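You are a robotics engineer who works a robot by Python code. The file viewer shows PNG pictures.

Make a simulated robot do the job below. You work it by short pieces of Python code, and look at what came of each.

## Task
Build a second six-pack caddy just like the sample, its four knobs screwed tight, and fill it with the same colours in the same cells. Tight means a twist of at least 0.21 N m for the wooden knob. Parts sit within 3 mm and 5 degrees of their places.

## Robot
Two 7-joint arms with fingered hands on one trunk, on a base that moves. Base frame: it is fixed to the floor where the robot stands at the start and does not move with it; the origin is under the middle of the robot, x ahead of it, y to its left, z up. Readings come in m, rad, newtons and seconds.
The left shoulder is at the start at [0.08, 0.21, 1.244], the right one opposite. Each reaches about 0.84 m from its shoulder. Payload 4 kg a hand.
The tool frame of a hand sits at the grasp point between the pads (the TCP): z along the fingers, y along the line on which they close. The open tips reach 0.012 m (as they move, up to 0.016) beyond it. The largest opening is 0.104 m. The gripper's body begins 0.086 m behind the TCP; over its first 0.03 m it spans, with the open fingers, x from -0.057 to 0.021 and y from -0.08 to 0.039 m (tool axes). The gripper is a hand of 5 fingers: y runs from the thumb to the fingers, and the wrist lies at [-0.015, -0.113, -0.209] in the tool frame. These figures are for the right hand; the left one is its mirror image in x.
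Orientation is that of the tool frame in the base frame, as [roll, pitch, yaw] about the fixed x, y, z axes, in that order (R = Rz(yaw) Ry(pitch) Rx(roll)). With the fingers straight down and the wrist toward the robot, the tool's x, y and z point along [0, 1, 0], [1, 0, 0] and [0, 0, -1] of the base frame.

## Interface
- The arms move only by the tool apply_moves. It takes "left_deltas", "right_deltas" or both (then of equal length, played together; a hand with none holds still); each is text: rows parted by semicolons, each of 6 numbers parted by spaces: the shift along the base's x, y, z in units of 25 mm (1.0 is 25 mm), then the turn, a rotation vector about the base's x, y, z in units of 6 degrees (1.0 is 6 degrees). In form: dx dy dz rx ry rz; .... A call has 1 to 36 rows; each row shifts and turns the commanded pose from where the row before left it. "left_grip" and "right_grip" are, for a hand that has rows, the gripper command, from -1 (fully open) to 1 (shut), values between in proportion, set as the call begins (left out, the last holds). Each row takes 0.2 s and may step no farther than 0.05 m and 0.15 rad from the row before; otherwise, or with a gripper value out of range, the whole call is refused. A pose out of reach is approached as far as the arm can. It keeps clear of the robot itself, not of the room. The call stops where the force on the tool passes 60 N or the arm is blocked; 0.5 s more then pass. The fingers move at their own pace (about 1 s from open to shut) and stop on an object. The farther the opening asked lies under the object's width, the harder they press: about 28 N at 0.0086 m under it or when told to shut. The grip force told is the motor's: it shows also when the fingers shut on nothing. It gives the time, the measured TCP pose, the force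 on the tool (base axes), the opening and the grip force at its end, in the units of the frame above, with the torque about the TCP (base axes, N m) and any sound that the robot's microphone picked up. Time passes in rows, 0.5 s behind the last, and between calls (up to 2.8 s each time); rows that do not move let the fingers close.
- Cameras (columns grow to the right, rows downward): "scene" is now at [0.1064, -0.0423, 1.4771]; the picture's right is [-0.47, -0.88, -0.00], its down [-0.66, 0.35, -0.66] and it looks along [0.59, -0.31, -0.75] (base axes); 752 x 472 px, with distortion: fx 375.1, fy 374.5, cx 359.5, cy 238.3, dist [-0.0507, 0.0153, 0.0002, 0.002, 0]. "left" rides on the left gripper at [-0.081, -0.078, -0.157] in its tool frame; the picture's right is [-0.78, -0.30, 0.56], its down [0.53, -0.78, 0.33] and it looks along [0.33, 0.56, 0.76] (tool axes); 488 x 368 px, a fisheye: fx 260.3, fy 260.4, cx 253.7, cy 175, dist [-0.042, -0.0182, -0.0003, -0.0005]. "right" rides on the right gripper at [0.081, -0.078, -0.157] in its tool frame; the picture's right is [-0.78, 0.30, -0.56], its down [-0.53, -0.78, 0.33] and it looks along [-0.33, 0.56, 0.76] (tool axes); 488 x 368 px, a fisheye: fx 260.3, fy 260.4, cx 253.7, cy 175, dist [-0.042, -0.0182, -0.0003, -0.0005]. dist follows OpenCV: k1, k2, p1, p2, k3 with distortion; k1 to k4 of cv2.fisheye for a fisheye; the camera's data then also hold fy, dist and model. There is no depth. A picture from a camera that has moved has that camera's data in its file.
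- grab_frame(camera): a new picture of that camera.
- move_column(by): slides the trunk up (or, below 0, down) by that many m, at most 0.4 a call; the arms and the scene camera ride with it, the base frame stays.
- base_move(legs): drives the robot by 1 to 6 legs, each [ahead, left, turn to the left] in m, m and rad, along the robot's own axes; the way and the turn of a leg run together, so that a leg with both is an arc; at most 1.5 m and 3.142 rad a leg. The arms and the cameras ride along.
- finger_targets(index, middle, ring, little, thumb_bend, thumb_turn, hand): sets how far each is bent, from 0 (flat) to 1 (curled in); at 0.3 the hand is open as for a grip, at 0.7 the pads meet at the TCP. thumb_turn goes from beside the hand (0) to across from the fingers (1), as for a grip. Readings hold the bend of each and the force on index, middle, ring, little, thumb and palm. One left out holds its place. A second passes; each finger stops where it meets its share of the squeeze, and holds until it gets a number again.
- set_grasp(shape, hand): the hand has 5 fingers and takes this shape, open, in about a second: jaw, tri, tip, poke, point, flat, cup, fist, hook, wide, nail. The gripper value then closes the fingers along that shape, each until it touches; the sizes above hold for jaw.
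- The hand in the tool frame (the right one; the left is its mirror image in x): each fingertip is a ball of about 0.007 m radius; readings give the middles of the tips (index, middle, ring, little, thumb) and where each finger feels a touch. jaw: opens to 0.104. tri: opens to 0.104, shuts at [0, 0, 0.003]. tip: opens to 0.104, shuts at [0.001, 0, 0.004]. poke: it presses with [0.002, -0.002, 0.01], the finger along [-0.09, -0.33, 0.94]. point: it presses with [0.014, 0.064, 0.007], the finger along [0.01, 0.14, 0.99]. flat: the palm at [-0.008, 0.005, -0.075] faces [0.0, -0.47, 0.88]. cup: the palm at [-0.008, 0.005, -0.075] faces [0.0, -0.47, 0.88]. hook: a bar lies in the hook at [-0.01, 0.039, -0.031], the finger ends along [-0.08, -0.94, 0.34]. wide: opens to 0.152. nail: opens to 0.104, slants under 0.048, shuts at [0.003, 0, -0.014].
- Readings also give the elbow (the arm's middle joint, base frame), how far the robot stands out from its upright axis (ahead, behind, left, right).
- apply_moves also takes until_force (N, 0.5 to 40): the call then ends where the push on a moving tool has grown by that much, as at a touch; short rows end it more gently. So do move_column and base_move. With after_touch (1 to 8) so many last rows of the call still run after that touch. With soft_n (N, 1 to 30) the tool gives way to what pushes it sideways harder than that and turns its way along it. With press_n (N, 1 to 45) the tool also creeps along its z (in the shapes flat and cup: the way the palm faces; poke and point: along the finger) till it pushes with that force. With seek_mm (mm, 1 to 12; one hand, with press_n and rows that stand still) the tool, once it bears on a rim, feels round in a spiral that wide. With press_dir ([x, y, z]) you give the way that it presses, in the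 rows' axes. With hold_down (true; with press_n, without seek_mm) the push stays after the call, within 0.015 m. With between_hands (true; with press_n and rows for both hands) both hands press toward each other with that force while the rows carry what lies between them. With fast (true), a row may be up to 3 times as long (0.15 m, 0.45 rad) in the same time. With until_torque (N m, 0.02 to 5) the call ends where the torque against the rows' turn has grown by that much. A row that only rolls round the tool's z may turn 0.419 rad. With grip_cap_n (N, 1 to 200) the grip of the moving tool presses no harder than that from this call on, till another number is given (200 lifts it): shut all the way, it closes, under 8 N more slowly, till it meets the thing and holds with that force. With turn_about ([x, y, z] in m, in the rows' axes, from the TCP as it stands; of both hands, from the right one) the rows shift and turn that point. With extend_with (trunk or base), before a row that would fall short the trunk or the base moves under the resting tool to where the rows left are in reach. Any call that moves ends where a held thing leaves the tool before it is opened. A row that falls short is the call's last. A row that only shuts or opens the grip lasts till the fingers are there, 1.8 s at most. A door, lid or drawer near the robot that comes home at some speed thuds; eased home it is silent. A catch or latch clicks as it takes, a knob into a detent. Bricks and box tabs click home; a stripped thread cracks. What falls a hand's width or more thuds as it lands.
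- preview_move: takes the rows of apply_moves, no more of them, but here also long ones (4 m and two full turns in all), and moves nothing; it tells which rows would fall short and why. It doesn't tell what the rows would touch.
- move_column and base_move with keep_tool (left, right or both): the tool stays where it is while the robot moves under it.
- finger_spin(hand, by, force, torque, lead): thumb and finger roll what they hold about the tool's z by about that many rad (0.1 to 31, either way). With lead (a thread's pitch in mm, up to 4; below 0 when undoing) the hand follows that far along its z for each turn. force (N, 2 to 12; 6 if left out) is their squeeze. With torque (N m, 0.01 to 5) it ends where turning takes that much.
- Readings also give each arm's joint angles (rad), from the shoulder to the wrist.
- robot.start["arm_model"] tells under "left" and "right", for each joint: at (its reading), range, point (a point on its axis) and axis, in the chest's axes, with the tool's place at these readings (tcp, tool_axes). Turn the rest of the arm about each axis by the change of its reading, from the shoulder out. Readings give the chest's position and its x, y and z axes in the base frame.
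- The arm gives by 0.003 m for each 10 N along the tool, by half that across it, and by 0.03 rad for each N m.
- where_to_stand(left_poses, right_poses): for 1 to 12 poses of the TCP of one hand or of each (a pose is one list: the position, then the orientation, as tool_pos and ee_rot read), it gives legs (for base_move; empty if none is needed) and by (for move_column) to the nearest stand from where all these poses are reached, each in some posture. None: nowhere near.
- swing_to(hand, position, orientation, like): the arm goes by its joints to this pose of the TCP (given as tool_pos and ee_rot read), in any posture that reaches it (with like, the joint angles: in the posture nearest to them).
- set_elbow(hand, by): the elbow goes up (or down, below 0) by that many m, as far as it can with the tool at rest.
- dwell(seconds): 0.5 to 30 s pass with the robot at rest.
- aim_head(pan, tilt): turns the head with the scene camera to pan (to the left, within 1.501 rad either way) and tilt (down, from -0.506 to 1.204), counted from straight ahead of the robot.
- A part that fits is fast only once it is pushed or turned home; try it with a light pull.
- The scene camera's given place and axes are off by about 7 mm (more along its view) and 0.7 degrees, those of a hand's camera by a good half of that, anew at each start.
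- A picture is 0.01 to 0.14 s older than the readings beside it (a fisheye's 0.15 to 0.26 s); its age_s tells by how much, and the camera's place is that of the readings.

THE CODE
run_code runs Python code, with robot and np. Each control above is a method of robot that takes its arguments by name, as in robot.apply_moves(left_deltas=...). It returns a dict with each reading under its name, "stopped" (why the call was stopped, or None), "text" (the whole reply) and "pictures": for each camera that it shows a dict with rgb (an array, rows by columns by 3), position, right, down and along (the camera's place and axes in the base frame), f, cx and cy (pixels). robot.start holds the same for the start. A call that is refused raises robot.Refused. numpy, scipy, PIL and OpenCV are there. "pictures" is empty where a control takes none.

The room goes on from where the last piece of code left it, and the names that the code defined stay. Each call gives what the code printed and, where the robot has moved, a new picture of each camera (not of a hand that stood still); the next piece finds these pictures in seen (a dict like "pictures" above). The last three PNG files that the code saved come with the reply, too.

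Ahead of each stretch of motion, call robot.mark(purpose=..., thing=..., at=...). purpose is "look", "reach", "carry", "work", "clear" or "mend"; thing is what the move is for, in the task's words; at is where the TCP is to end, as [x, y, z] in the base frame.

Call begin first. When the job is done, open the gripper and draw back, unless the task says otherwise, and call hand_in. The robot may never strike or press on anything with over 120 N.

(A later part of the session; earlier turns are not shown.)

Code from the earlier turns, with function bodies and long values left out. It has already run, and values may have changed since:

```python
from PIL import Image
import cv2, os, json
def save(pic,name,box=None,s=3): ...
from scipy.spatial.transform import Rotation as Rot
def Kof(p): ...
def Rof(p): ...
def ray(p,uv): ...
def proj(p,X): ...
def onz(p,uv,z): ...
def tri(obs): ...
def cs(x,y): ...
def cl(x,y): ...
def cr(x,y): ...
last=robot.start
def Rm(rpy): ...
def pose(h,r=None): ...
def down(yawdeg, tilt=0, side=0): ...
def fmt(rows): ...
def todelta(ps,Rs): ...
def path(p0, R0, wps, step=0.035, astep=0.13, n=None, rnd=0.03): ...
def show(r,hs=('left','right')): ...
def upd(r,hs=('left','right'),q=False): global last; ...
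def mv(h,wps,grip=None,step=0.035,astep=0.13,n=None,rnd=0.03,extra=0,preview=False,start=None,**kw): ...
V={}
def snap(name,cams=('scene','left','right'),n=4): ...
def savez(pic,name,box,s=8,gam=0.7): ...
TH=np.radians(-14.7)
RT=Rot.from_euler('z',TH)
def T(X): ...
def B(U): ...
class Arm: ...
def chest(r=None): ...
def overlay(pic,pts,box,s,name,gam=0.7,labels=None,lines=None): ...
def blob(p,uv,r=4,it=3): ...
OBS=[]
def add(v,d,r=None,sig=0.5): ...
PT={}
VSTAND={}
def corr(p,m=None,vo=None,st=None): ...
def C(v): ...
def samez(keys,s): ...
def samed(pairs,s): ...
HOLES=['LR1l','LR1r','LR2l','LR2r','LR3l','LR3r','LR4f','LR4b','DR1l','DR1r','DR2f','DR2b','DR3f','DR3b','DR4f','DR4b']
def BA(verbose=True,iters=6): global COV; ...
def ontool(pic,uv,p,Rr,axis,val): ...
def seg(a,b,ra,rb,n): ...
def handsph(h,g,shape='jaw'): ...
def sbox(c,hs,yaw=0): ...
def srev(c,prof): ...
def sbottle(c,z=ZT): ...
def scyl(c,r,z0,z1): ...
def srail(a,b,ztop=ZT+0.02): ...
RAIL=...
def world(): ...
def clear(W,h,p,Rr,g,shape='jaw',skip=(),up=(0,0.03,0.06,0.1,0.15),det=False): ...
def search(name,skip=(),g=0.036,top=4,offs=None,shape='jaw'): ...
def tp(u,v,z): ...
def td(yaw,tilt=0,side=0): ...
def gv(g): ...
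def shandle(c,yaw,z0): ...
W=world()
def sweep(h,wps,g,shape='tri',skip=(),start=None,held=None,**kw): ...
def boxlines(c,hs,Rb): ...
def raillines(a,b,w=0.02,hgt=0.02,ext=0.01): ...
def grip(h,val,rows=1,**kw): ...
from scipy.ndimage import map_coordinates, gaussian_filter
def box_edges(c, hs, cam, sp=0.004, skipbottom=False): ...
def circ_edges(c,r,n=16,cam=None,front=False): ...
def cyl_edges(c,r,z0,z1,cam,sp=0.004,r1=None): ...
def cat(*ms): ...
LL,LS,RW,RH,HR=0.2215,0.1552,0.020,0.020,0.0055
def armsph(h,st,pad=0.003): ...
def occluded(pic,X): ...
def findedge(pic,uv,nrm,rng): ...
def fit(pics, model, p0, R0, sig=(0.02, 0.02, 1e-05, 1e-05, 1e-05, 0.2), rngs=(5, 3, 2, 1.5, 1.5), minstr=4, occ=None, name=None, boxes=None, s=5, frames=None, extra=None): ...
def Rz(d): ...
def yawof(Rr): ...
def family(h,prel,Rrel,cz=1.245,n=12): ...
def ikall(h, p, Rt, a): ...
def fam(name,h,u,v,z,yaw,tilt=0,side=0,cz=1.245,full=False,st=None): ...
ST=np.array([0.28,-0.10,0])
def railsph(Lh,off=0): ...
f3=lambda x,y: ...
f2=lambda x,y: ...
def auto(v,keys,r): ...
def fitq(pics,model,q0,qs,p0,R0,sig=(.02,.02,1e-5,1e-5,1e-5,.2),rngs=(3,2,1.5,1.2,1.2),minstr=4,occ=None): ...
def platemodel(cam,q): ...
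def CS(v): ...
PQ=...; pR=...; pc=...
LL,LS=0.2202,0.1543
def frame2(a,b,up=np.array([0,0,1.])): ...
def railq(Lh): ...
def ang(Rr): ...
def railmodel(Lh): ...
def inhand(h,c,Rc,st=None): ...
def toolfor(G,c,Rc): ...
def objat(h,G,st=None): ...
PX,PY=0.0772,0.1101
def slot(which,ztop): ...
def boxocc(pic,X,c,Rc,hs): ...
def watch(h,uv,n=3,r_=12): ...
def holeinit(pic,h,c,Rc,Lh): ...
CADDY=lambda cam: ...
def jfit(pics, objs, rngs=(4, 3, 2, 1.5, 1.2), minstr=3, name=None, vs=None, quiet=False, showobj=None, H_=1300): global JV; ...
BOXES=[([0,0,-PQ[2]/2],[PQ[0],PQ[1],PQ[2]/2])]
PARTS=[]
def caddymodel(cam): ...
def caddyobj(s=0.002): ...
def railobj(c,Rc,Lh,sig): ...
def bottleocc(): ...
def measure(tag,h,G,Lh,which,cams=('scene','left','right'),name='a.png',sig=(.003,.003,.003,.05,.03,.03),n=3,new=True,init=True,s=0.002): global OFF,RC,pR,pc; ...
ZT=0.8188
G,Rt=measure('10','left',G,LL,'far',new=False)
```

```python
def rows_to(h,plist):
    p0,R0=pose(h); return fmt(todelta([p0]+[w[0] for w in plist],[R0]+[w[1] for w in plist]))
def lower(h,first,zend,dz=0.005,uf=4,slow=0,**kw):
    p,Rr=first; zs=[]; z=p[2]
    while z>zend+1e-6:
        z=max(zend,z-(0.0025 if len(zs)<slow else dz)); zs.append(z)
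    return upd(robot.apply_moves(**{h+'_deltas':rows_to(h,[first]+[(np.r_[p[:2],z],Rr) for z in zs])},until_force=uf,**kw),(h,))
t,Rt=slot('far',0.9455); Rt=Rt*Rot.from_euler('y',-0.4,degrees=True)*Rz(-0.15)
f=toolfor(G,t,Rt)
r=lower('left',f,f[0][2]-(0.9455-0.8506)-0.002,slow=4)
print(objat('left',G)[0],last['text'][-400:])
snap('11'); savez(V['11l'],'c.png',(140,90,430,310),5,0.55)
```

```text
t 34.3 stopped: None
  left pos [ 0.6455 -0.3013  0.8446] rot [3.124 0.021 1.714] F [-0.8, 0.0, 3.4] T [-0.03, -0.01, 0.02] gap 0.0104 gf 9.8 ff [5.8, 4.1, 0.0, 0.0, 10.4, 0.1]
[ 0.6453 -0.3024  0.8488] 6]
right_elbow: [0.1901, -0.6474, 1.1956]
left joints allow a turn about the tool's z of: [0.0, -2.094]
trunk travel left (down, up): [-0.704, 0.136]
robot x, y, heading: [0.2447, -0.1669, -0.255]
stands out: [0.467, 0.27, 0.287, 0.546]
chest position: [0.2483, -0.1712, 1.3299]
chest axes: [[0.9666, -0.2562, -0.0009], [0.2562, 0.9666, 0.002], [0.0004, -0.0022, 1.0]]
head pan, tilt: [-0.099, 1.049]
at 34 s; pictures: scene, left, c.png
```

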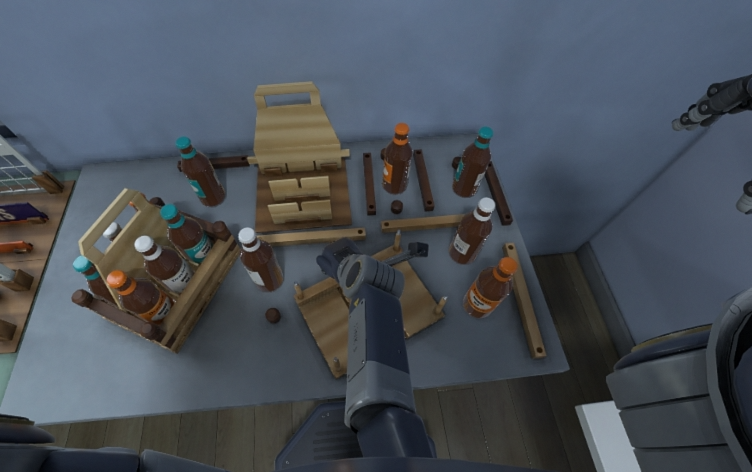

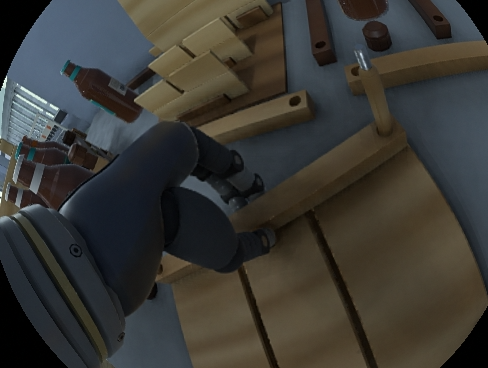

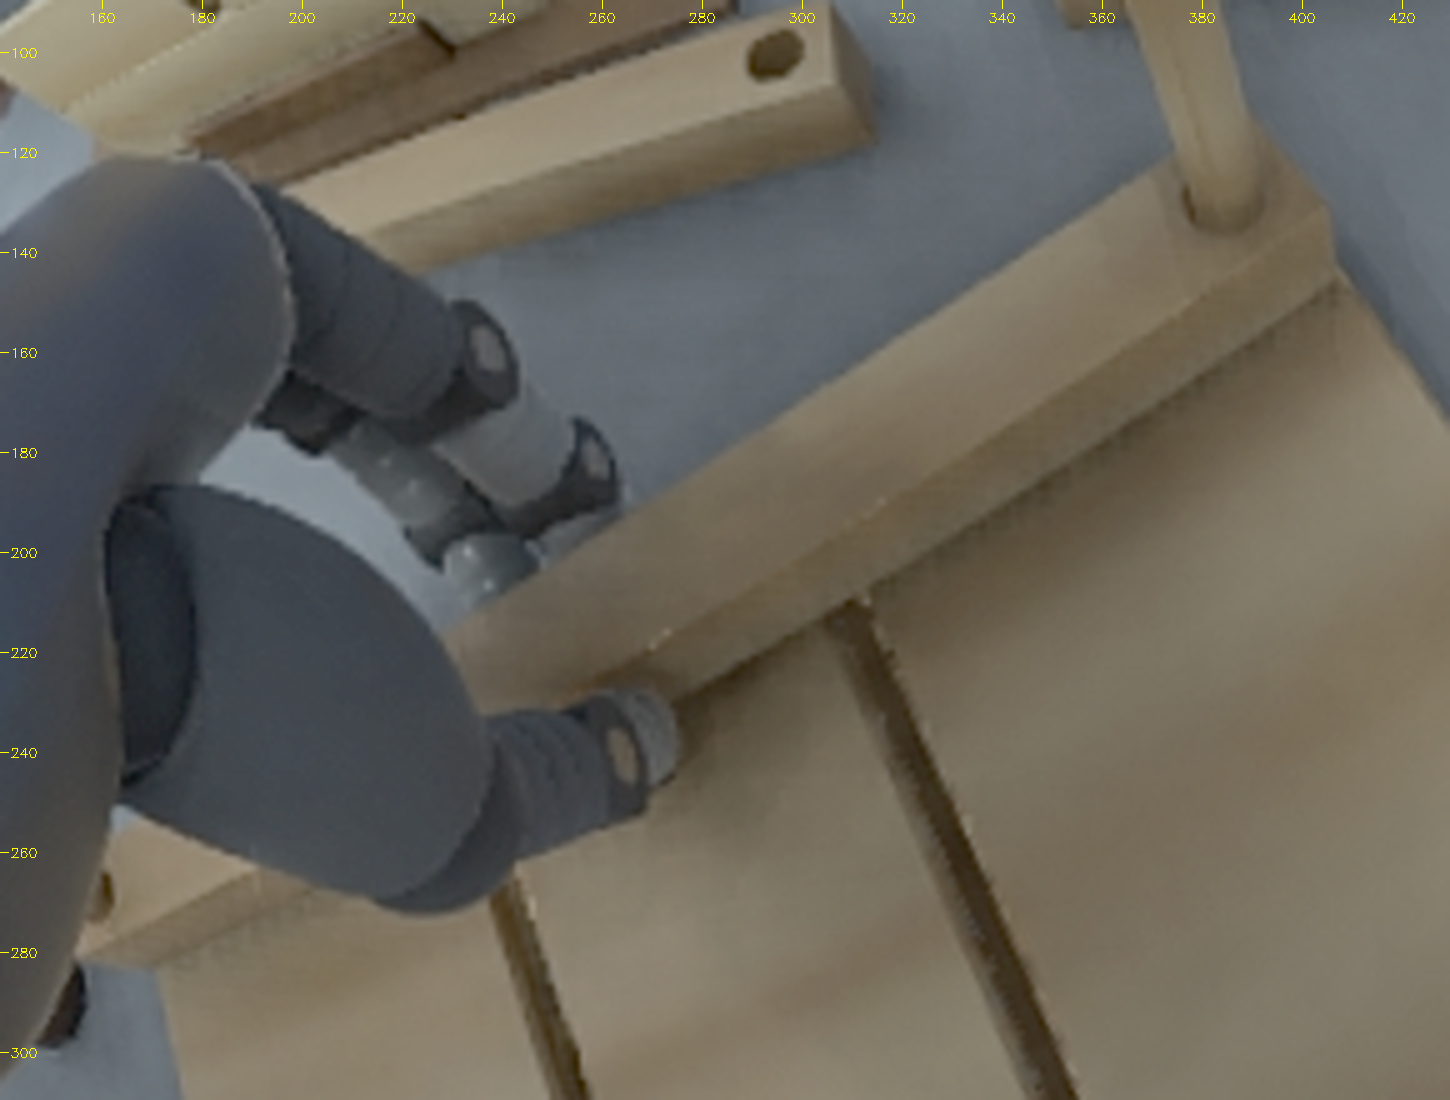

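```python
for v,pts in {'4l':[('PIP',(229,142),-0.0165),('PIPout',(230,133.5),-0.012),('DIP',(250,161),-0.015),('DIPout',(251,152.5),-0.011),('thIP',(270.5,263),-0.008),('thMCPout',(226,287),0)],
              '11l':[('PIP',(237,159),-0.0165),('PIPout',(238,150),-0.012),('DIP',(259,181),-0.015),('DIPout',(260,173),-0.011),('thIP',(264,241),-0.008),('thMCPout',(226,272),0)]}.items():
    p,Rr=pose('left',V[v]['state']); print(v,V[v]['state']['left_finger_gap'],[(n,ontool(C(v),uv,p,Rr,0,x).round(3).tolist()) for n,uv,x in pts])
overlay(C('10s'),[tp(u,v,ZT) for u in(1.075,1.095) for v in(-0.5,-0.35,-0.2,0.12,0.3,0.5)],(60,110,510,200),3.4,'a.png')
overlay(C('7l'),[tp(u,v,ZT) for u in(1.075,1.095) for v in(-0.45,-0.35,-0.2,0.12,0.2)],(140,0,488,130),4.4,'b.png')
overlay(C('7r'),[tp(u,v,ZT) for u in(1.075,1.095) for v in(-0.52,-0.45,-0.35,-0.2,0.12,0.2)],(40,0,240,140),7,'c.png')
```

```text
4l 0.0494 [('PIP', [-0.016, 0.045, -0.032]), ('PIPout', [-0.012, 0.068, -0.017]), ('DIP', [-0.015, 0.041, -0.006]), ('DIPout', [-0.011, 0.063, 0.012]), ('thIP', [-0.008, -0.041, -0.017]), ('thMCPout', [0.0, -0.053, -0.055])]
11l 0.0104 [('PIP', [-0.016, 0.03, -0.029]), ('PIPout', [-0.012, 0.051, -0.014]), ('DIP', [-0.015, 0.022, -0.004]), ('DIPout', [-0.011, 0.04, 0.013]), ('thIP', [-0.008, -0.025, -0.016]), ('thMCPout', [0.0, -0.044, -0.052])]
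at 34 s; pictures: a.png, b.png, c.png
```

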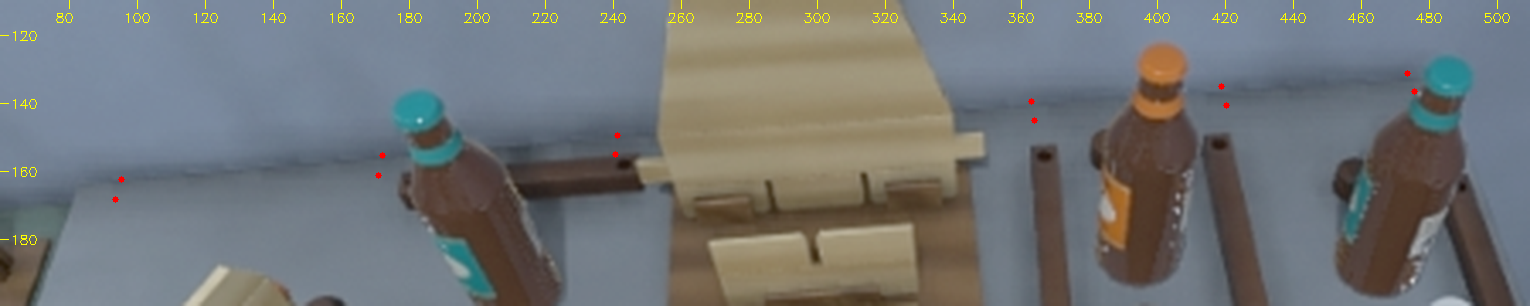

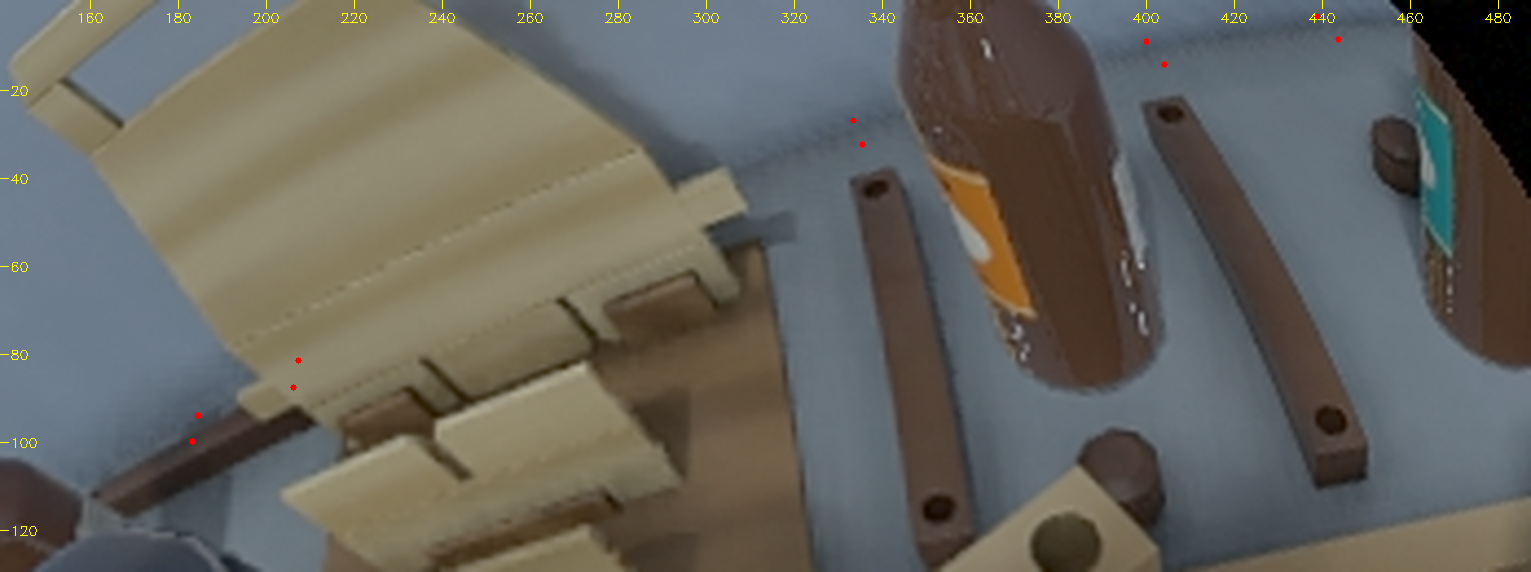

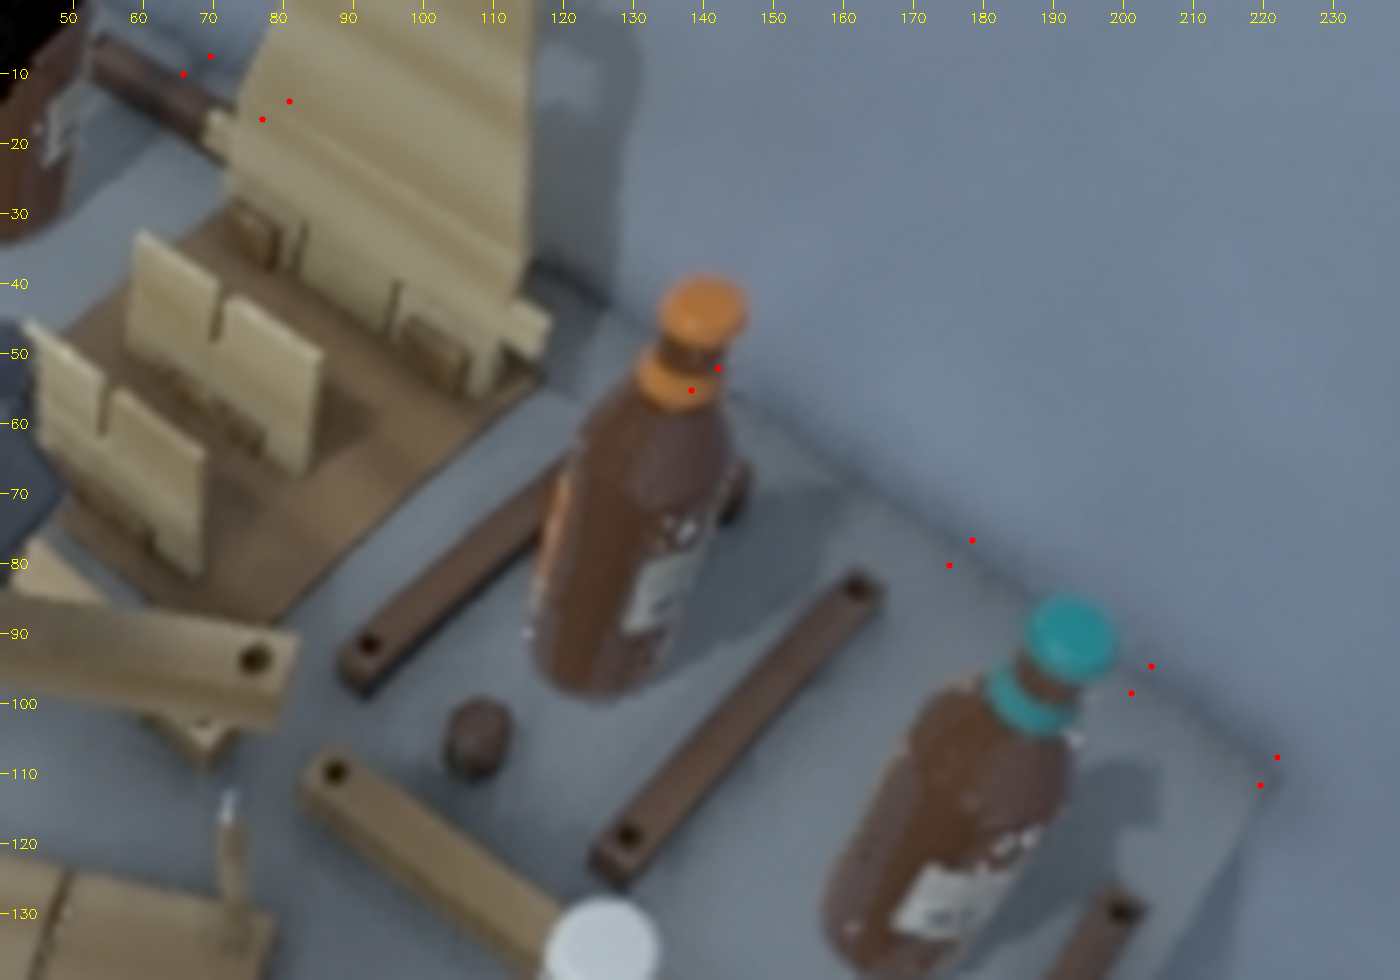

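```python
print('wall at floor',T(onz(C('10s'),[(535,256),(572,252)],0)), T(onz(C('7r'),[(175,199),(248,244)],0)))
U={k:T(v) for k,v in PT.items()}
U['DR1l']=U['DR1r']+[0.004,LS,0]
U['k3']=T(onz(C('10s'),(388.5,151),0.838)); U['k4']=T(tri([(C('10s'),(458,159.8)),(C('7l'),(457,31))])[0]); print(U['k3'],U['k4'])
keep={k:W[k] for k in('sample','sampleB','sampleH')}; W=world(); W.pop('LR1'); W.update(keep)
W['div1']=sbox([0.852,-0.034,0.859],[0.003,0.066,0.035]);W['div2']=sbox([0.921,-0.034,0.859],[0.003,0.066,0.035]); W['handle']=shandle([1.003,-0.034],0,0.824)
def reachD(h,p,Rr,cz=1.245,st=None):
    st=ST if st is None else st; sg=1 if h=='left' else -1
    return np.linalg.norm(p+Rr.apply([0.015*sg,-0.113,-0.209])-st-[0.08,0.21*sg,cz])
gone=('LR2','LR3','LR4','div1','div2','handle','DR1','DR2','DR3','DR4')
for k in('k1','k2','k3','k4'):
    W2={a:f for a,f in W.items() if a not in gone and a!=k and f(U[k][None])[0]<0.3}
    for h in('left','right'):
        o=[]
        for yaw in range(-120,121,15):
            p=np.r_[U[k][:2],0.834]; d,w=clear(W2,h,p,down(yaw),0.036,'tip'); 
            if d>0.003: o.append((yaw,round(d*1000),w,round(reachD(h,p,down(yaw)),2)))
        print(k,h,o)
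```

```text
wall at floor [[ 1.0809 -1.0159  0.    ]
 [ 1.0822 -1.2    -0.    ]] [[ 1.0828 -0.6517  0.    ]
 [ 1.0704 -1.196   0.    ]]
[ 1.0292 -0.257   0.838 ] [ 0.9858 -0.4266  0.8341]
k1 left [(-15, 9, 'bW2', 0.27), (0, 5, 'bW2', 0.27), (45, 9, 'bW2', 0.31), (60, 18, 'bW2', 0.33), (75, 23, 'tB', 0.36), (90, 17, 'tB', 0.38), (105, 12, 'tB', 0.4), (120, 7, 'tB', 0.42)]
k1 right [(-120, 6, 'bW2', 0.58), (-105, 18, 'tB', 0.58), (-90, 10, 'tB', 0.56), (-75, 8, 'tB', 0.54), (-60, 14, 'tB', 0.52), (-45, 16, 'bW2', 0.49), (-30, 7, 'bW2', 0.47), (30, 3, 'tB', 0.39)]
k2 left [(60, 9, 'bO1', 0.66), (75, 16, 'bO1', 0.69), (90, 16, 'bO1', 0.71), (105, 12, 'bT1', 0.73), (120, 7, 'bO1', 0.75)]
k2 right [(-120, 12, 'bO1', 0.61), (-105, 16, 'bO1', 0.58), (-90, 16, 'bO1', 0.56), (-75, 11, 'bO1', 0.53), (-60, 4, 'bO1', 0.5)]
k3 left []
k3 right []
k4 left [(-105, 15, 'wall', 0.82), (-90, 28, 'bT1', 0.79), (-75, 15, 'bO1', 0.77), (-60, 11, 'bT1', 0.75)]
k4 right [(45, 5, 'bT1', 0.63), (60, 15, 'bT1', 0.66), (75, 26, 'bT1', 0.68), (90, 28, 'bT1', 0.71), (105, 15, 'wall', 0.73)]
at 34 s; pictures: none, as the robot has not moved
```

```python
def caddyW(stage):
    c=T(pc); a=np.radians(yawof(pR))-TH; M=Rot.from_euler('z',a); o={}
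    for n,(sx,sy) in {'tA':(-1,1),'tB':(1,1),'tC':(1,-1),'tD':(-1,-1)}.items(): o[n]=scyl(c+M.apply([sx*PX,sy*PY,0]),0.005,ZT,0.923)
    if stage>=3:
        for s in(1,-1): o['cdiv%d'%s]=sbox(c+M.apply([0,s*0.034,0.031]),[0.066,0.003,0.035],a)
    if stage>=4: o['chandle']=shandle(c,a,c[2])
    return o
def joint(name,which,layer,h,sgp,gone,g=0.034,top=3,sides=(-25,-20,-15,-10,-5,0,5,10,15,20,25),tilts=(-8,0,8),offs=None):
    a,b=[U[k] for k in RAIL[name]]; e=(b-a)/np.linalg.norm(b-a); c=(a+b)/2
    W1={k:f for k,f in W.items() if k not in gone and k!=name and f(c[None])[0]<0.3}
    t,Rt=slot(which,0.83+0.02*layer); t=T(t); Rt=RT.inv()*Rt
    W2={k:f for k,f in W.items() if k[0] in 'bs' and k not in gone and f(t[None])[0]<0.25}; W2.update(caddyW(4 if layer==4 else 0))
    ypick,yplace=sgp; ye=np.degrees(np.arctan2(e[1],e[0]))+90; ye=(ye-ypick+90)%180-90+ypick
    yp=yawof(Rt)+90; yp=(yp-yplace+90)%180-90+yplace; out=[]
    hl=np.linalg.norm(b-a)/2
    for off in (np.arange(-0.06,0.061,0.01) if offs is None else offs):
        for side in sides:
            for tl in tilts:
                p=c+down(ye).apply([off,0,0]); p[2]=ZT+0.016; R1=down(ye,tl,side); d1,k1=clear(W1,h,p,R1,g,'tri')
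                if d1<0.002: continue
                q=t+down(yp).apply([off,0,0]); q[2]=t[2]-0.004; R2=down(yp,tl,side); d2,k2=clear(W2,h,q,R2,g,'tri',up=(0,0.03,0.06))
                out.append((round(min(d1,d2,0.014)*1000-abs(off)*100-abs(side)*0.1-abs(tl)*0.2,1),round(off,2),side,tl,'pick',round(d1*1000),k1,np.round(p[:2],3).tolist(),round(reachD(h,p,R1),3),'place',round(d2*1000),k2))
    print(name,which,layer,h,sgp,[x for x in gone if x[0]=='b']); [print('   ',o) for o in sorted(out,reverse=True)[:top]]
g1=('LR2','LR3','LR4'); g2=g1+('div1','div2','handle')
for ex in((),('bO1',)):
    joint('DR2','left',2,'right',(90,113),g1+ex,top=2)
    joint('DR2','left',2,'left',(-90,-67),g1+ex,top=2)
    joint('DR3','right',2,'left',(-90,-67),g1+ex+('DR2',),top=2)
    joint('DR3','right',4,'right',(90,113),g2+ex+('DR2','DR4'),top=2)
    joint('DR2','right',4,'right',(90,113),g2+ex+('DR3','DR4'),top=2)
joint('DR4','right',4,'right',(90,113),g2,top=2)
joint('DR4','right',2,'right',(90,113),g1,top=2)
joint('DR4','left',2,'right',(90,113),g1,top=2)
joint('DR1','left',4,'left',(0,-67),g2,top=3,tilts=(0,8,12))
joint('DR1','left',4,'left',(0,-67),g2+('bT2',),top=2,tilts=(0,8,12))
joint('DR1','left',2,'left',(0,-67),g1+('bT2',),top=2,tilts=(0,8,12))
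```

```text
DR2 left 2 right (90, 113) []
    (1.1, 0.06, -25, 0, 'pick', 14, 'k2', [0.882, -0.193], 0.491, 'place', 10, 'tA')
    (0.9, 0.06, -15, 0, 'pick', 9, 'bO1', [0.882, -0.193], 0.518, 'place', 8, 'tA')
DR2 left 2 left (-90, -67) []
    (0.4, -0.06, 10, 8, 'pick', 10, 'bO1', [0.882, -0.193], 0.577, 'place', 9, 'tA')
    (-0.2, -0.05, 25, 0, 'pick', 7, 'bO1', [0.892, -0.194], 0.544, 'place', 7, 'tA')
DR3 right 2 left (-90, -67) []
    (3.1, -0.03, 20, -8, 'pick', 10, 'bO1', [0.909, -0.328], 0.637, 'place', 11, 'tD')
    (2.8, -0.04, 15, -8, 'pick', 10, 'bO1', [0.899, -0.327], 0.643, 'place', 10, 'tD')
DR3 right 4 right (90, 113) []
    (2.5, -0.06, 5, -8, 'pick', 11, 'bT1', [0.999, -0.33], 0.704, 'place', 12, 'tC')
    (0.2, -0.04, 10, -8, 'pick', 12, 'bO1', [0.979, -0.329], 0.703, 'place', 7, 'tC')
DR2 right 4 right (90, 113) []
    (4.9, 0.05, -25, -8, 'pick', 20, 'k2', [0.892, -0.194], 0.496, 'place', 14, 'bO2')
    (3.9, 0.06, -15, -8, 'pick', 17, 'k2', [0.882, -0.193], 0.516, 'place', 13, 'tD')
DR2 left 2 right (90, 113) ['bO1']
    (14.0, 0.0, 0, 0, 'pick', 17, 'handle', [0.942, -0.197], 0.624, 'place', 21, 'tB')
    (13.5, 0.0, 5, 0, 'pick', 14, 'handle', [0.942, -0.197], 0.642, 'place', 17, 'tB')
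DR2 left 2 left (-90, -67) ['bO1']
    (13.0, 0.0, 10, 0, 'pick', 23, 'handle', [0.942, -0.197], 0.632, 'place', 29, 'tB')
    (12.5, 0.0, 15, 0, 'pick', 32, 'handle', [0.942, -0.197], 0.616, 'place', 33, 'tB')
DR3 right 2 left (-90, -67) ['bO1']
    (14.0, 0.0, 0, 0, 'pick', 20, 'bT1', [0.939, -0.328], 0.71, 'place', 21, 'tC')
    (13.5, 0.0, 5, 0, 'pick', 19, 'bT1', [0.939, -0.328], 0.694, 'place', 25, 'tC')
DR3 right 4 right (90, 113) ['bO1']
    (3.1, -0.05, -10, -8, 'pick', 12, 'bT1', [0.989, -0.33], 0.642, 'place', 11, 'chandle')
    (2.5, -0.03, 10, -8, 'pick', 10, 'bT1', [0.969, -0.329], 0.694, 'place', 8, 'tC')
DR2 right 4 right (90, 113) ['bO1']
    (7.1, -0.03, 5, 0, 'pick', 40, 'k3', [0.972, -0.198], 0.67, 'place', 11, 'chandle')
    (6.6, -0.04, 0, 0, 'pick', 38, 'k3', [0.982, -0.199], 0.662, 'place', 11, 'tC')
DR4 right 4 right (90, 113) []
    (4.9, 0.05, -25, -8, 'pick', 30, 'bT1', [0.832, -0.496], 0.52, 'place', 14, 'bO2')
    (4.3, 0.06, -10, 0, 'pick', 27, 'bT1', [0.822, -0.496], 0.568, 'place', 11, 'bO2')
DR4 right 2 right (90, 113) []
    (7.5, 0.05, 0, 0, 'pick', 13, 'bT1', [0.832, -0.496], 0.605, 'place', 14, 'bO2')
    (7.3, 0.06, 5, 0, 'pick', 14, 'bT1', [0.822, -0.496], 0.612, 'place', 14, 'tD')
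DR4 left 2 right (90, 113) []
    (9.4, 0.03, 0, 8, 'pick', 17, 'bT1', [0.852, -0.496], 0.641, 'place', 28, 'tA')
    (9.4, 0.02, -5, 8, 'pick', 14, 'bT1', [0.862, -0.497], 0.634, 'place', 31, 'tA')
DR1 left 4 left (0, -67) []
    (-1.4, -0.05, 20, 12, 'pick', 8, 'wall', [1.044, 0.134], 0.581, 'place', 18, 'chandle')
    (-1.4, -0.06, 15, 12, 'pick', 8, 'wall', [1.044, 0.124], 0.579, 'place', 15, 'tA')
    (-1.5, -0.04, 25, 12, 'pick', 7, 'wall', [1.044, 0.144], 0.585, 'place', 15, 'chandle')
DR1 left 4 left (0, -67) ['bT2']
    (0.8, 0.03, 0, 12, 'pick', 6, 'wall', [1.046, 0.214], 0.593, 'place', 7, 'chandle')
    (0.1, -0.04, 15, 12, 'pick', 8, 'wall', [1.044, 0.144], 0.579, 'place', 8, 'chandle')
DR1 left 2 left (0, -67) ['bT2']
    (4.6, 0.0, 0, 12, 'pick', 7, 'wall', [1.045, 0.184], 0.587, 'place', 19, 'tB')
    (4.3, 0.0, 5, 12, 'pick', 7, 'wall', [1.045, 0.184], 0.583, 'place', 24, 'tB')
at 34 s; pictures: none, as the robot has not moved
```

```python
W.update(caddyW(0))
def nrows(h,wps,step,astep,rnd): return len(path(*pose(h),wps,step,astep,None,rnd)[0])-1
def mv2(lw,rw,lg=None,rg=None,step=0.035,astep=0.13,rnd=0.03,preview=False,n=None,**kw):
    n=n or max(nrows('left',lw,step,astep,rnd),nrows('right',rw,step,astep,rnd)); a={}
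    for h,w in(('left',lw),('right',rw)): a[h+'_deltas']=fmt(todelta(*path(*pose(h),w,step,astep,n,rnd)))
    if preview:
        r=robot.preview_move(**a); print(n,r['text']); return r
    if lg is not None: a['left_grip']=lg
    if rg is not None: a['right_grip']=rg
    return upd(robot.apply_moves(**a,**kw))
def arms(hs=('left','right')):
    for h in hs: print('  ',h,'q',last[h+'_joint angles'],'elbow',T(np.array(last[h+'_elbow'])).round(3),'tcp',T(pose(h)[0]).round(3),'chest',last['chest position'][2])
pl,Rl=pose('left')
lw=[(pl+[0,0,0.12],Rl),(tp(0.56,-0.02,0.98),td(-15)),(tp(0.53,0.10,0.95),td(-55))]
sweep('left',lw,0.04)
c4,R4=frame2(PT['LR4f'],PT['LR4b']); c4,R4=jfit([C('11s'),C('11r')],[railobj(c4,R4,LL,[.003,.003,1e-5,1e-5,1e-5,.03])]+bottleocc())[0]; print(T(c4),yawof(R4)+14.7)
y4=yawof(R4)+90
rw=[(np.r_[c4[:2],1.0]+B([0,-0.02,0]),down(y4)),(np.r_[c4[:2],0.875],down(y4))]
sweep('right',rw,0.05)
mv2(lw,rw,preview=True); arms()
fam('LR4 hover','right',*T(c4)[:2],0.875,y4+14.7,cz=1.33,full=True);
```

```text
hand clear [(45, 'tB', 0), (53, 'LR2', 0), (73, 'bW2', 0), (73, 'tA', 25)] of 48
 obj 0 dx [ 0.7  0.4  0.  -0.  -0.   0.2] sd [1.3 1.3 0.  0.  0.  0.1] [('s', 189, 0.12), ('r', 232, 0.09)]
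[ 0.6178 -0.4719  0.8386] -3.2052607167422487
hand clear [(10, 'bO2', 51), (32, 'LR4', 51), (59, 'bW1', 51), (121, 'tD', 51)] of 52
18 every row is in reach
left fingertips at the last pose, as now bent (base frame): [[0.535, -0.051, 0.944], [0.552, -0.046, 0.945], [0.562, -0.026, 1.014], [0.573, -0.02, 1.018], [0.534, -0.023, 0.946]]
right fingertips at the last pose, as now bent (base frame): [[0.489, -0.555, 0.873], [0.505, -0.559, 0.872], [0.521, -0.564, 0.876], [0.535, -0.571, 0.895], [0.458, -0.668, 0.874]]
   left q [-1.703, 0.988, 1.958, 1.354, -1.559, -0.592, 0.883] elbow [ 0.309 -0.139  1.17 ] tcp [ 0.701 -0.128  0.845] chest 1.3299
   right q [-1.562, -1.161, 2.548, 1.984, 1.379, -1.958, 0.066] elbow [ 0.348 -0.578  1.196] tcp [ 0.612 -0.529  1.243] chest 1.3299
LR4 hover right 1.33 [(-60, -0.0, 1.12), (-30, -0.12, 1.06), (0, -0.05, 1.04), (30, 0.17, 1.06), (60, 0.32, 1.12), (90, 0.34, 1.21), (120, 0.26, 1.29), (150, -0.14, 1.35)]
     -60 [ 0.01  0.82  1.55  1.29 -0.66 -2.01 -2.85] [ 0.3  -0.19 -0.21] 0.002
     -30 [ 0.15  0.52  1.02  1.29 -0.08 -2.12 -2.52] [ 0.22 -0.21 -0.27] 0.002
     0 [ 0.8   0.36  0.    1.29  0.52 -2.06 -2.17] [ 0.14 -0.27 -0.29] 0.002
     30 [-1.68 -0.52  2.12  1.29  1.03 -1.84 -1.93] [ 0.08 -0.35 -0.27] 0.002
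     60 [-1.54 -0.82  1.59  1.29  1.46 -1.54 -1.83] [ 0.05 -0.43 -0.21] 0.002
     90 [ 1.53  1.12 -1.94  1.29  1.89 -1.23 -1.86] [ 0.07 -0.48 -0.12] 0.002
     120 [ 1.36  1.39 -2.31  1.29  2.4  -0.97 -2.05] [ 0.13 -0.5  -0.04] 0.002
     150 [ 1.11  1.58 -2.71  1.29 -0.09  0.84  0.72] [ 0.2  -0.48  0.02] 0.002
at 34 s; pictures: scene
```

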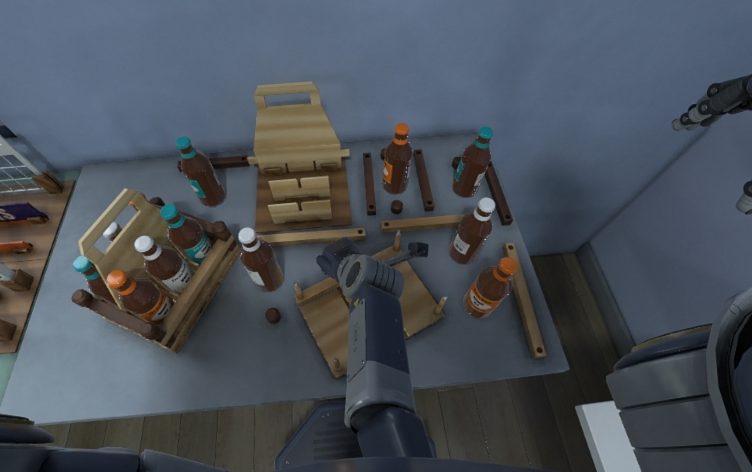

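```python
def mark(p,t,at): robot.mark(purpose=p,thing=t,at=[round(float(v),4) for v in at])
def mv(h,wps,grip=None,step=0.035,astep=0.13,n=None,rnd=0.03,extra=0,pre=0,preview=False,start=None,**kw):
    p0,R0=start or pose(h)
    ps,Rs=path(p0,R0,wps,step,astep,n,rnd)
    rows=[np.zeros(6)]*pre+todelta(ps,Rs)+[np.zeros(6)]*extra
    a={h+'_deltas':fmt(rows)}
    if preview:
        r=robot.preview_move(**a); print(len(rows),r['text'].split('\n'+h+' fingertips')[0]); return 'every row is in reach' in r['text']
    if grip is not None: a[h+'_grip']=grip
    return upd(robot.apply_moves(**a,**kw),(h,))
mark('clear','long rail',lw[-1][0])
mv('left',lw,grip=gv(0.04),pre=1); arms(('left',))
mark('reach','long rail',np.r_[c4[:2],0.834])
upd(robot.set_grasp(shape='tri',hand='right'),q=True)
mv('right',rw,grip=gv(0.036)); arms(('right',))
PARTS.append(([PX,0,0.01],[0.01,PY+0.0107,0.01]))
snap('12')
o=jfit([C('12s'),C('12r')],[railobj(c4,R4,LL,[.003,.003,.002,1e-5,1e-5,.03])]+bottleocc(),name='a.png'); c4,R4=o[0]; print(c4,yawof(R4),inhand('right',c4,R4)[0])
```

```text
t 41.9 stopped: None
  left pos [ 0.5411 -0.0361  0.9493] rot [-3.135  0.007  0.361] F [-0.4, -0.7, -0.5] T [0.03, -0.03, 0.01] gap 0.0412 gf 0.1 ff [0.0, 0.1, 0.0, 0.1, 0.1, 0.1]
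   left q [-0.967, -1.014, 0.826, 2.238, 1.119, -0.944, -0.771] elbow [0.202 0.315 1.181] tcp [0.533 0.102 0.949] chest 1.3305
t 47.2 stopped: None
  right pos [ 0.4785 -0.6141  0.8744] rot [ 3.138 -0.002  2.829] F [0.8, 0.5, 0.1] T [0.06, 0.02, -0.01] gap 0.0369 gf 0.0 ff [0.1, 0.1, 0.0, 0.0, 0.0, 0.0]
   right q [-1.553, -0.733, 1.71, 1.292, 1.356, -1.63, -1.843] elbow [ 0.337 -0.508  1.102] tcp [ 0.619 -0.473  0.874] chest 1.3285
 obj 0 dx [-0.  -0.5  1.7  0.   0.  -0.1] sd [0.9 0.9 0.9 0.  0.  0.1] [('s', 172, 0.15), ('r', 158, 0.16)]
[ 0.4777 -0.6137  0.8403] -18.01233210493644 [ 0.0008 -0.      0.0341]
at 47 s; pictures: scene, right, left, a.png
```

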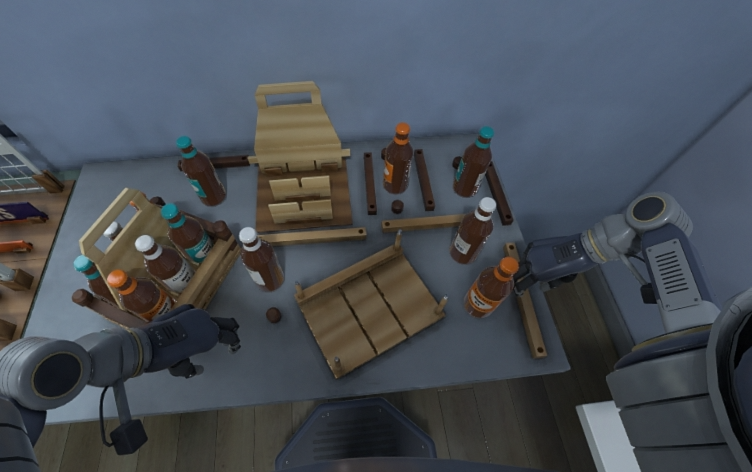

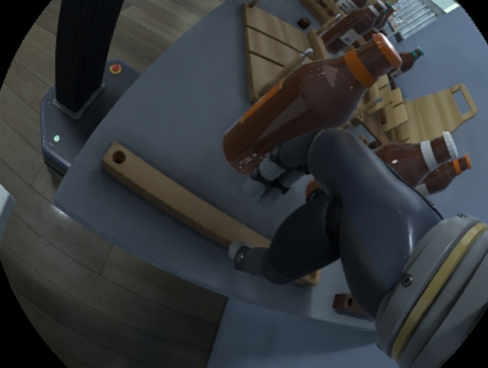

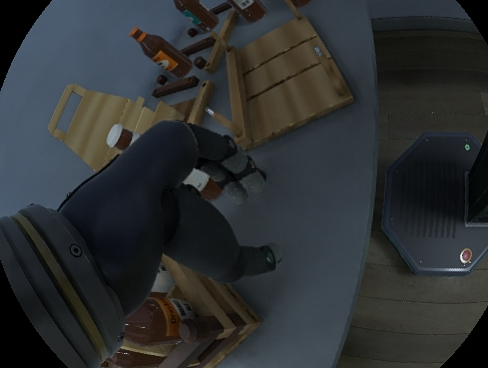

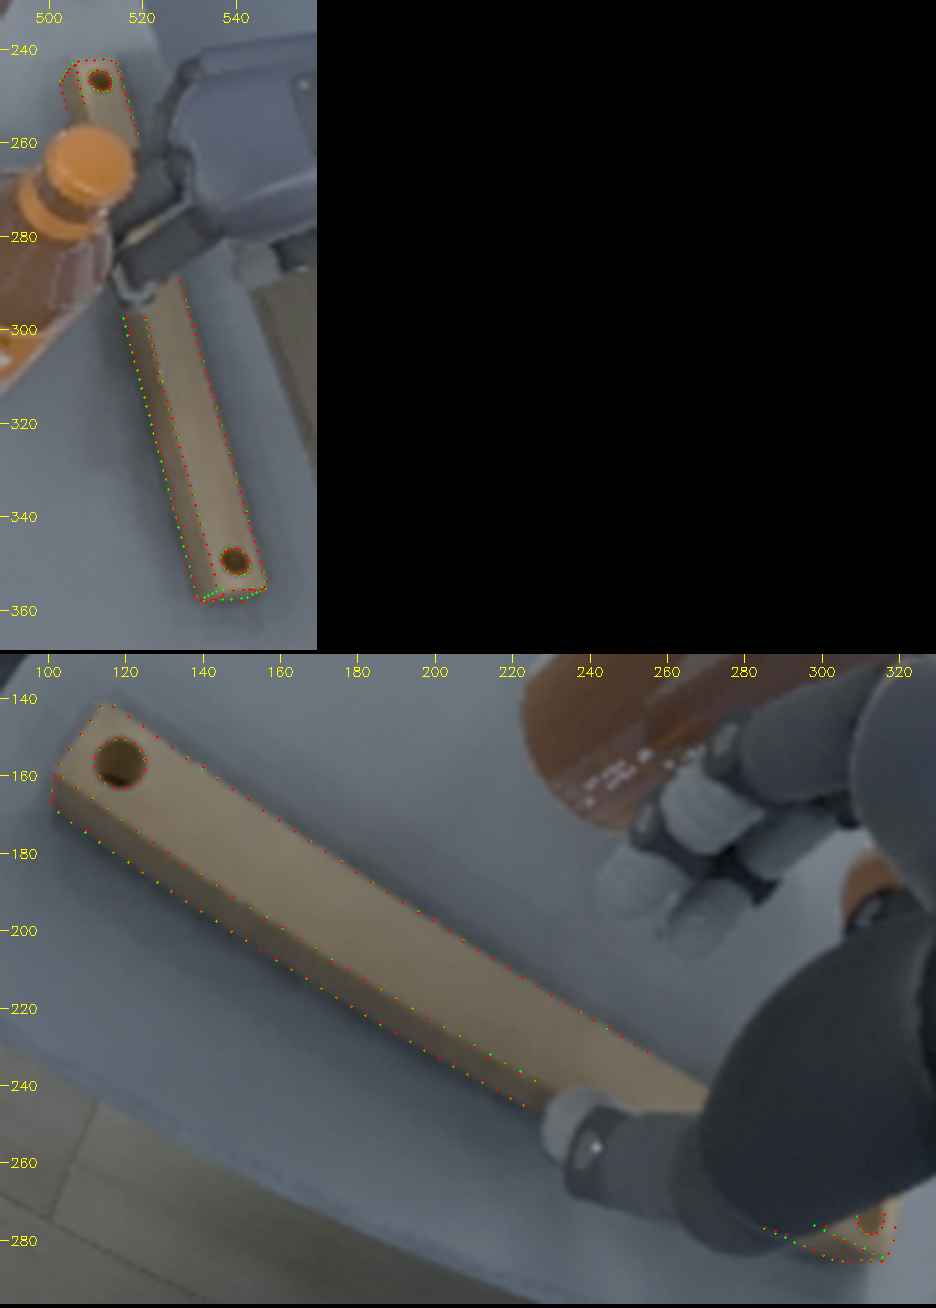

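```python
def autoadd(v,keys=None,tol=2.5):
    VSTAND[v]=1; p=C(v); got=[]
    for k in keys or [k for k in HOLES if k in PT and k[:3] in W]:
        X=PT[k]; uv=proj(p,X); Hh,Ww=p['rgb'].shape[:2]
        if not(8<uv[0]<Ww-8 and 8<uv[1]<Hh-8) or (X-p['position'])@p['along']<0.05 or occluded(p,X[None])[0]: continue
        if p['model']=='fisheye' and np.hypot(uv[0]-p['cx'],uv[1]-p['cy'])>245: continue
        ts=np.linspace(0.03,0.97,60)[:,None]; seg_=T(p['position']*(1-ts)+X*ts)
        if any(f(seg_).min()<0.006 for n,f in W.items() if n[0] in'bhdst'): continue
        d=(p['position']-X); D=np.linalg.norm(d); 
        if d[2]/D<0.45: continue
        r=p['f']*HR/D; u=blob(p,uv,max(2.3,r*1.35+0.5),5)
        if np.linalg.norm(u-uv)<tol+r*0.3:
            OBS[:]=[o for o in OBS if not(o[0]==v and o[1]==k)]; OBS.append((v,k,u,0.3 if r<5 else 0.45)); got.append(k)
    print(v,got)
for v in('12s','12l','12r','11l','10l','11r'): autoadd(v)
BA()
for k in sorted(PT):
    if k[0]!='h': print(k,T(PT[k]),np.round(COV[k]*1000,1))
```

```text
12s ['LR2r', 'LR3l', 'LR4f', 'LR4b', 'DR1r', 'DR2f', 'DR2b', 'DR3f', 'DR3b', 'DR4f']
12l ['LR2r']
12r ['LR4f']
11l ['LR2r', 'DR2f', 'DR3f']
10l ['LR2r', 'DR2f']
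11r ['LR2r', 'LR3l', 'LR3r', 'LR4f', 'LR4b', 'DR2f', 'DR3f', 'DR3b', 'DR4f', 'DR4b']
0l rms 0.25 [] voff [-0.2  0.3 -0.2  1.3 -2.9 -2.1]
0r rms 0.38 [] voff [-0.  -0.1  0.1  0.2 -0.1 -1. ]
0s rms 0.10 [] voff [-0.1 -0.2 -0.1  0.2  0.   0.3]
10l rms 0.29 [] voff [ 0.6  0.7 -0.1 -3.1  3.1  2.5]
11l rms 0.16 [] voff [-0.2 -0.5 -0.   1.6 -0.9 -1.1]
11r rms 0.10 [] voff [ 0.1  0.  -0.  -0.4  0.3 -0. ]
12l rms 0.07 [] voff [-0.1  0.1  0.  -0.9 -0.5 -0.4]
12r rms 0.02 [] voff [-0.  -0.  -0.   0.  -0.2  0. ]
12s rms 0.09 [] voff [-0.2  0.1 -0.1 -0.5  0.2  0.2]
1l rms 0.18 [] voff [ 0.  -0.4  0.1  1.9  0.2 -0.7]
1s rms 0.21 [] voff [ 0.1 -0.   0.   0.3 -0.3  0.5]
2l rms 0.27 [] voff [-0.1  0.4  0.  -0.9 -0.5  0.5]
2s rms 0.11 [] voff [ 0.  -0.2  0.   0.2 -0.1  0.3]
6l rms 0.09 [] voff [ 0.3  0.2 -0.1 -0.7  1.6  2.7]
6r rms 0.14 [] voff [-0.2  0.1  0.1  0.5 -1.2 -0. ]
6s rms 0.08 [] voff [-0.2 -0.3  0.1  0.   0.2 -0.8]
7l rms 0.37 [] voff [-0.3 -0.5  0.3  0.   0.1 -0.7]
7r rms 0.20 [] voff [ 0.1  0.  -0.2 -0.4  0.7 -0.6]
7s rms 0.30 [] voff [ 0.4  0.7  0.1 -0.1  0.1 -0.5]
scene [0.7 3.  0.6 1.2 6.6 0.8] +- [1.6 1.6 1.9 1.4 1.9 1.5]
left [-0.6  4.   2.4 -5.3  1.6  4.7] +- [1.3 1.  1.7 1.7 1.7 1.7]
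right [  0.1   0.1  -3.3  -0.4  -2.4 -10.4] +- [1.3 1.1 1.8 2.  1.9 1.7]
stands {0: array([-0.0004,  0.0001, -0.0016])}
DR1r [1.0424 0.1077 0.8387] [1.6 1.4 2.1]
DR2b [ 1.0181 -0.2001  0.8387] [1.1 1.1 2.1]
DR2f [ 0.8643 -0.1917  0.8388] [0.9 1.  2.1]
DR3b [ 1.016  -0.3294  0.8388] [1.1 1.1 2.1]
DR3f [ 0.862  -0.3259  0.8388] [0.9 0.9 2.1]
DR4b [ 0.9592 -0.4966  0.8388] [1.1 1.2 2.1]
DR4f [ 0.8052 -0.4952  0.8388] [0.9 1.  2.1]
LR1l [0.5103 0.2791 0.8387] [1.3 1.6 2.1]
LR1r [0.5073 0.0586 0.8387] [1.  1.3 2.1]
LR2l [0.8048 0.0614 0.8388] [1.1 1.3 2.1]
LR2r [ 0.8012 -0.1591  0.8388] [0.8 1.  2.1]
LR3l [ 0.8139 -0.219   0.8387] [0.9 0.9 2.1]
LR3r [ 0.8119 -0.4393  0.8388] [0.9 0.9 2.1]
LR4b [ 0.7271 -0.4781  0.8387] [0.8 0.9 2.1]
LR4f [ 0.5073 -0.4656  0.8387] [0.9 0.8 2.1]
bO1 [ 0.9328 -0.2569  1.0075] [2.  1.4 2.3]
bO2 [ 0.6147 -0.3769  1.0075] [1.1 1.2 2.3]
bT1 [ 0.9061 -0.4226  1.0075] [1.8 1.5 2.3]
bT2 [0.9421 0.1772 1.0075] [2.7 1.7 2.3]
bW1 [ 0.7332 -0.3753  1.0075] [1.3 1.2 2.3]
bW2 [0.7148 0.0409 1.0075] [1.8 1.4 2.3]
k1 [0.6329 0.0325 0.8372] [1.1 1.3 2.3]
k2 [ 0.865  -0.2506  0.8372] [1.7 1.4 2.3]
tA [ 0.5167 -0.087   0.9214] [0.9 1.2 2.1]
tB [ 0.6584 -0.0266  0.9215] [0.9 1.2 2.1]
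tC [ 0.7447 -0.2293  0.9214] [0.8 0.9 2.1]
tD [ 0.603  -0.2897  0.9214] [0.8 0.9 2.1]
at 47 s; pictures: none, as the robot has not moved
```

```python
def godown(h,p,Rr,uf=4):
    r=mv(h,[(p,Rr)],step=0.012,astep=0.08,until_force=uf)
    ok=not r['stopped'] and max(r[h+'_finger forces'])<1
    if not ok: print('TOUCH',r['text'][:200])
    return ok
c4,R4=jfit([C('12s'),C('12r')],[railobj(c4,R4,LL,[.003,.003,.0005,1e-5,1e-5,.03])]+bottleocc())[0]
if godown('right',np.r_[c4[:2],0.8335],down(yawof(R4)+90)):
    grip('right',1.0,grip_cap_n=10); print(last['right_touch'],last['right_fingertips'])
snap('13',('scene','right'),3)
c4,R4=jfit([C('13s'),C('13r')],[railobj(c4,R4,LL,[.003,.003,.0005,1e-5,1e-5,.03])]+bottleocc(),name='a.png')[0]
G=inhand('right',c4,R4); print(G[0],ang(G[1]))
W.pop('LR4')
def pickrot(G,t,Rt,yawtool):
    a=toolfor(G,t,Rt); b=toolfor(G,t,Rt*Rz(180)); want=td(yawtool)
    return a if (a[1]*want.inv()).magnitude()<(b[1]*want.inv()).magnitude() else b
end=pickrot(G,*slot('near',0.95),23); p,Rr=pose('right')
wps=[(p+[0,0,0.13],Rr),(tp(0.60,-0.465,1.05),td(72)),(tp(0.565,-0.24,1.05),td(30)),(end[0]+[0,0,0.03],end[1]),end]
sweep('right',wps,0.02,held=railsph(LL)); mv('right',wps,preview=True)
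```

```text
obj 0 dx [-0.5  0.   0.1  0.   0.   0.1] sd [0.9 0.9 0.4 0.  0.  0.1] [('s', 172, 0.15), ('r', 156, 0.16)]
t 49.3 stopped: None
  right pos [ 0.4749 -0.6133  0.8357] rot [-3.138  0.004  2.829] F [-0.7, 0.2, 0.7] T [0.02, 0.04, -0.01] gap 0.0369 gf 0.0 ff [0.0, 0.0, 0.0, 0.0, 0.1, 0.1]
t 50.8 stopped: None
  right pos [ 0.475  -0.6135  0.8361] rot [-3.138  0.004  2.829] F [0.3, 0.4, 0.5] T [0.01, 0.01, -0.01] gap 0.0179 gf 10.2 ff [3.4, 3.1, 0.0, 0.0, 6.5, 0.0]
[[0.008, 0.0092, 0.004], [-0.0077, 0.0093, 0.0043], None, None, [-0.0004, -0.0109, 0.0028]] [[0.0074, 0.0137, 0.0038], [-0.0099, 0.014, 0.0039], [-0.0256, -0.0072, -0.057], [-0.0361, -0.0078, -0.0639], [0.0001, -0.017, 0.003]]
 obj 0 dx [ 0.1 -1.5 -0.1  0.  -0.   0.1] sd [0.8 0.9 0.5 0.  0.  0.1] [('s', 158, 0.15), ('r', 125, 0.18)]
[-0.0023 -0.0009 -0.0041] [-179.79   -0.23  179.96]
hand clear [(19, 'bO2', 2), (60, 'bW1', 2), (82, 'tD', 55), (93, 'tA', 55)] of 56
held clear [(4, 'tA', 55), (5, 'tD', 55), (25, 'bO2', 33), (56, 'DR4', 0)]
19 right hand would fall short: row 14, 15 (row 14: the arm would meet the robot's body; short by 0.018 m and 0.07 rad; another posture of the arm reaches the last pose; with extend_with the robot looks for a place from which the rows are in reach)
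at 51 s; pictures: scene, right, a.png
```

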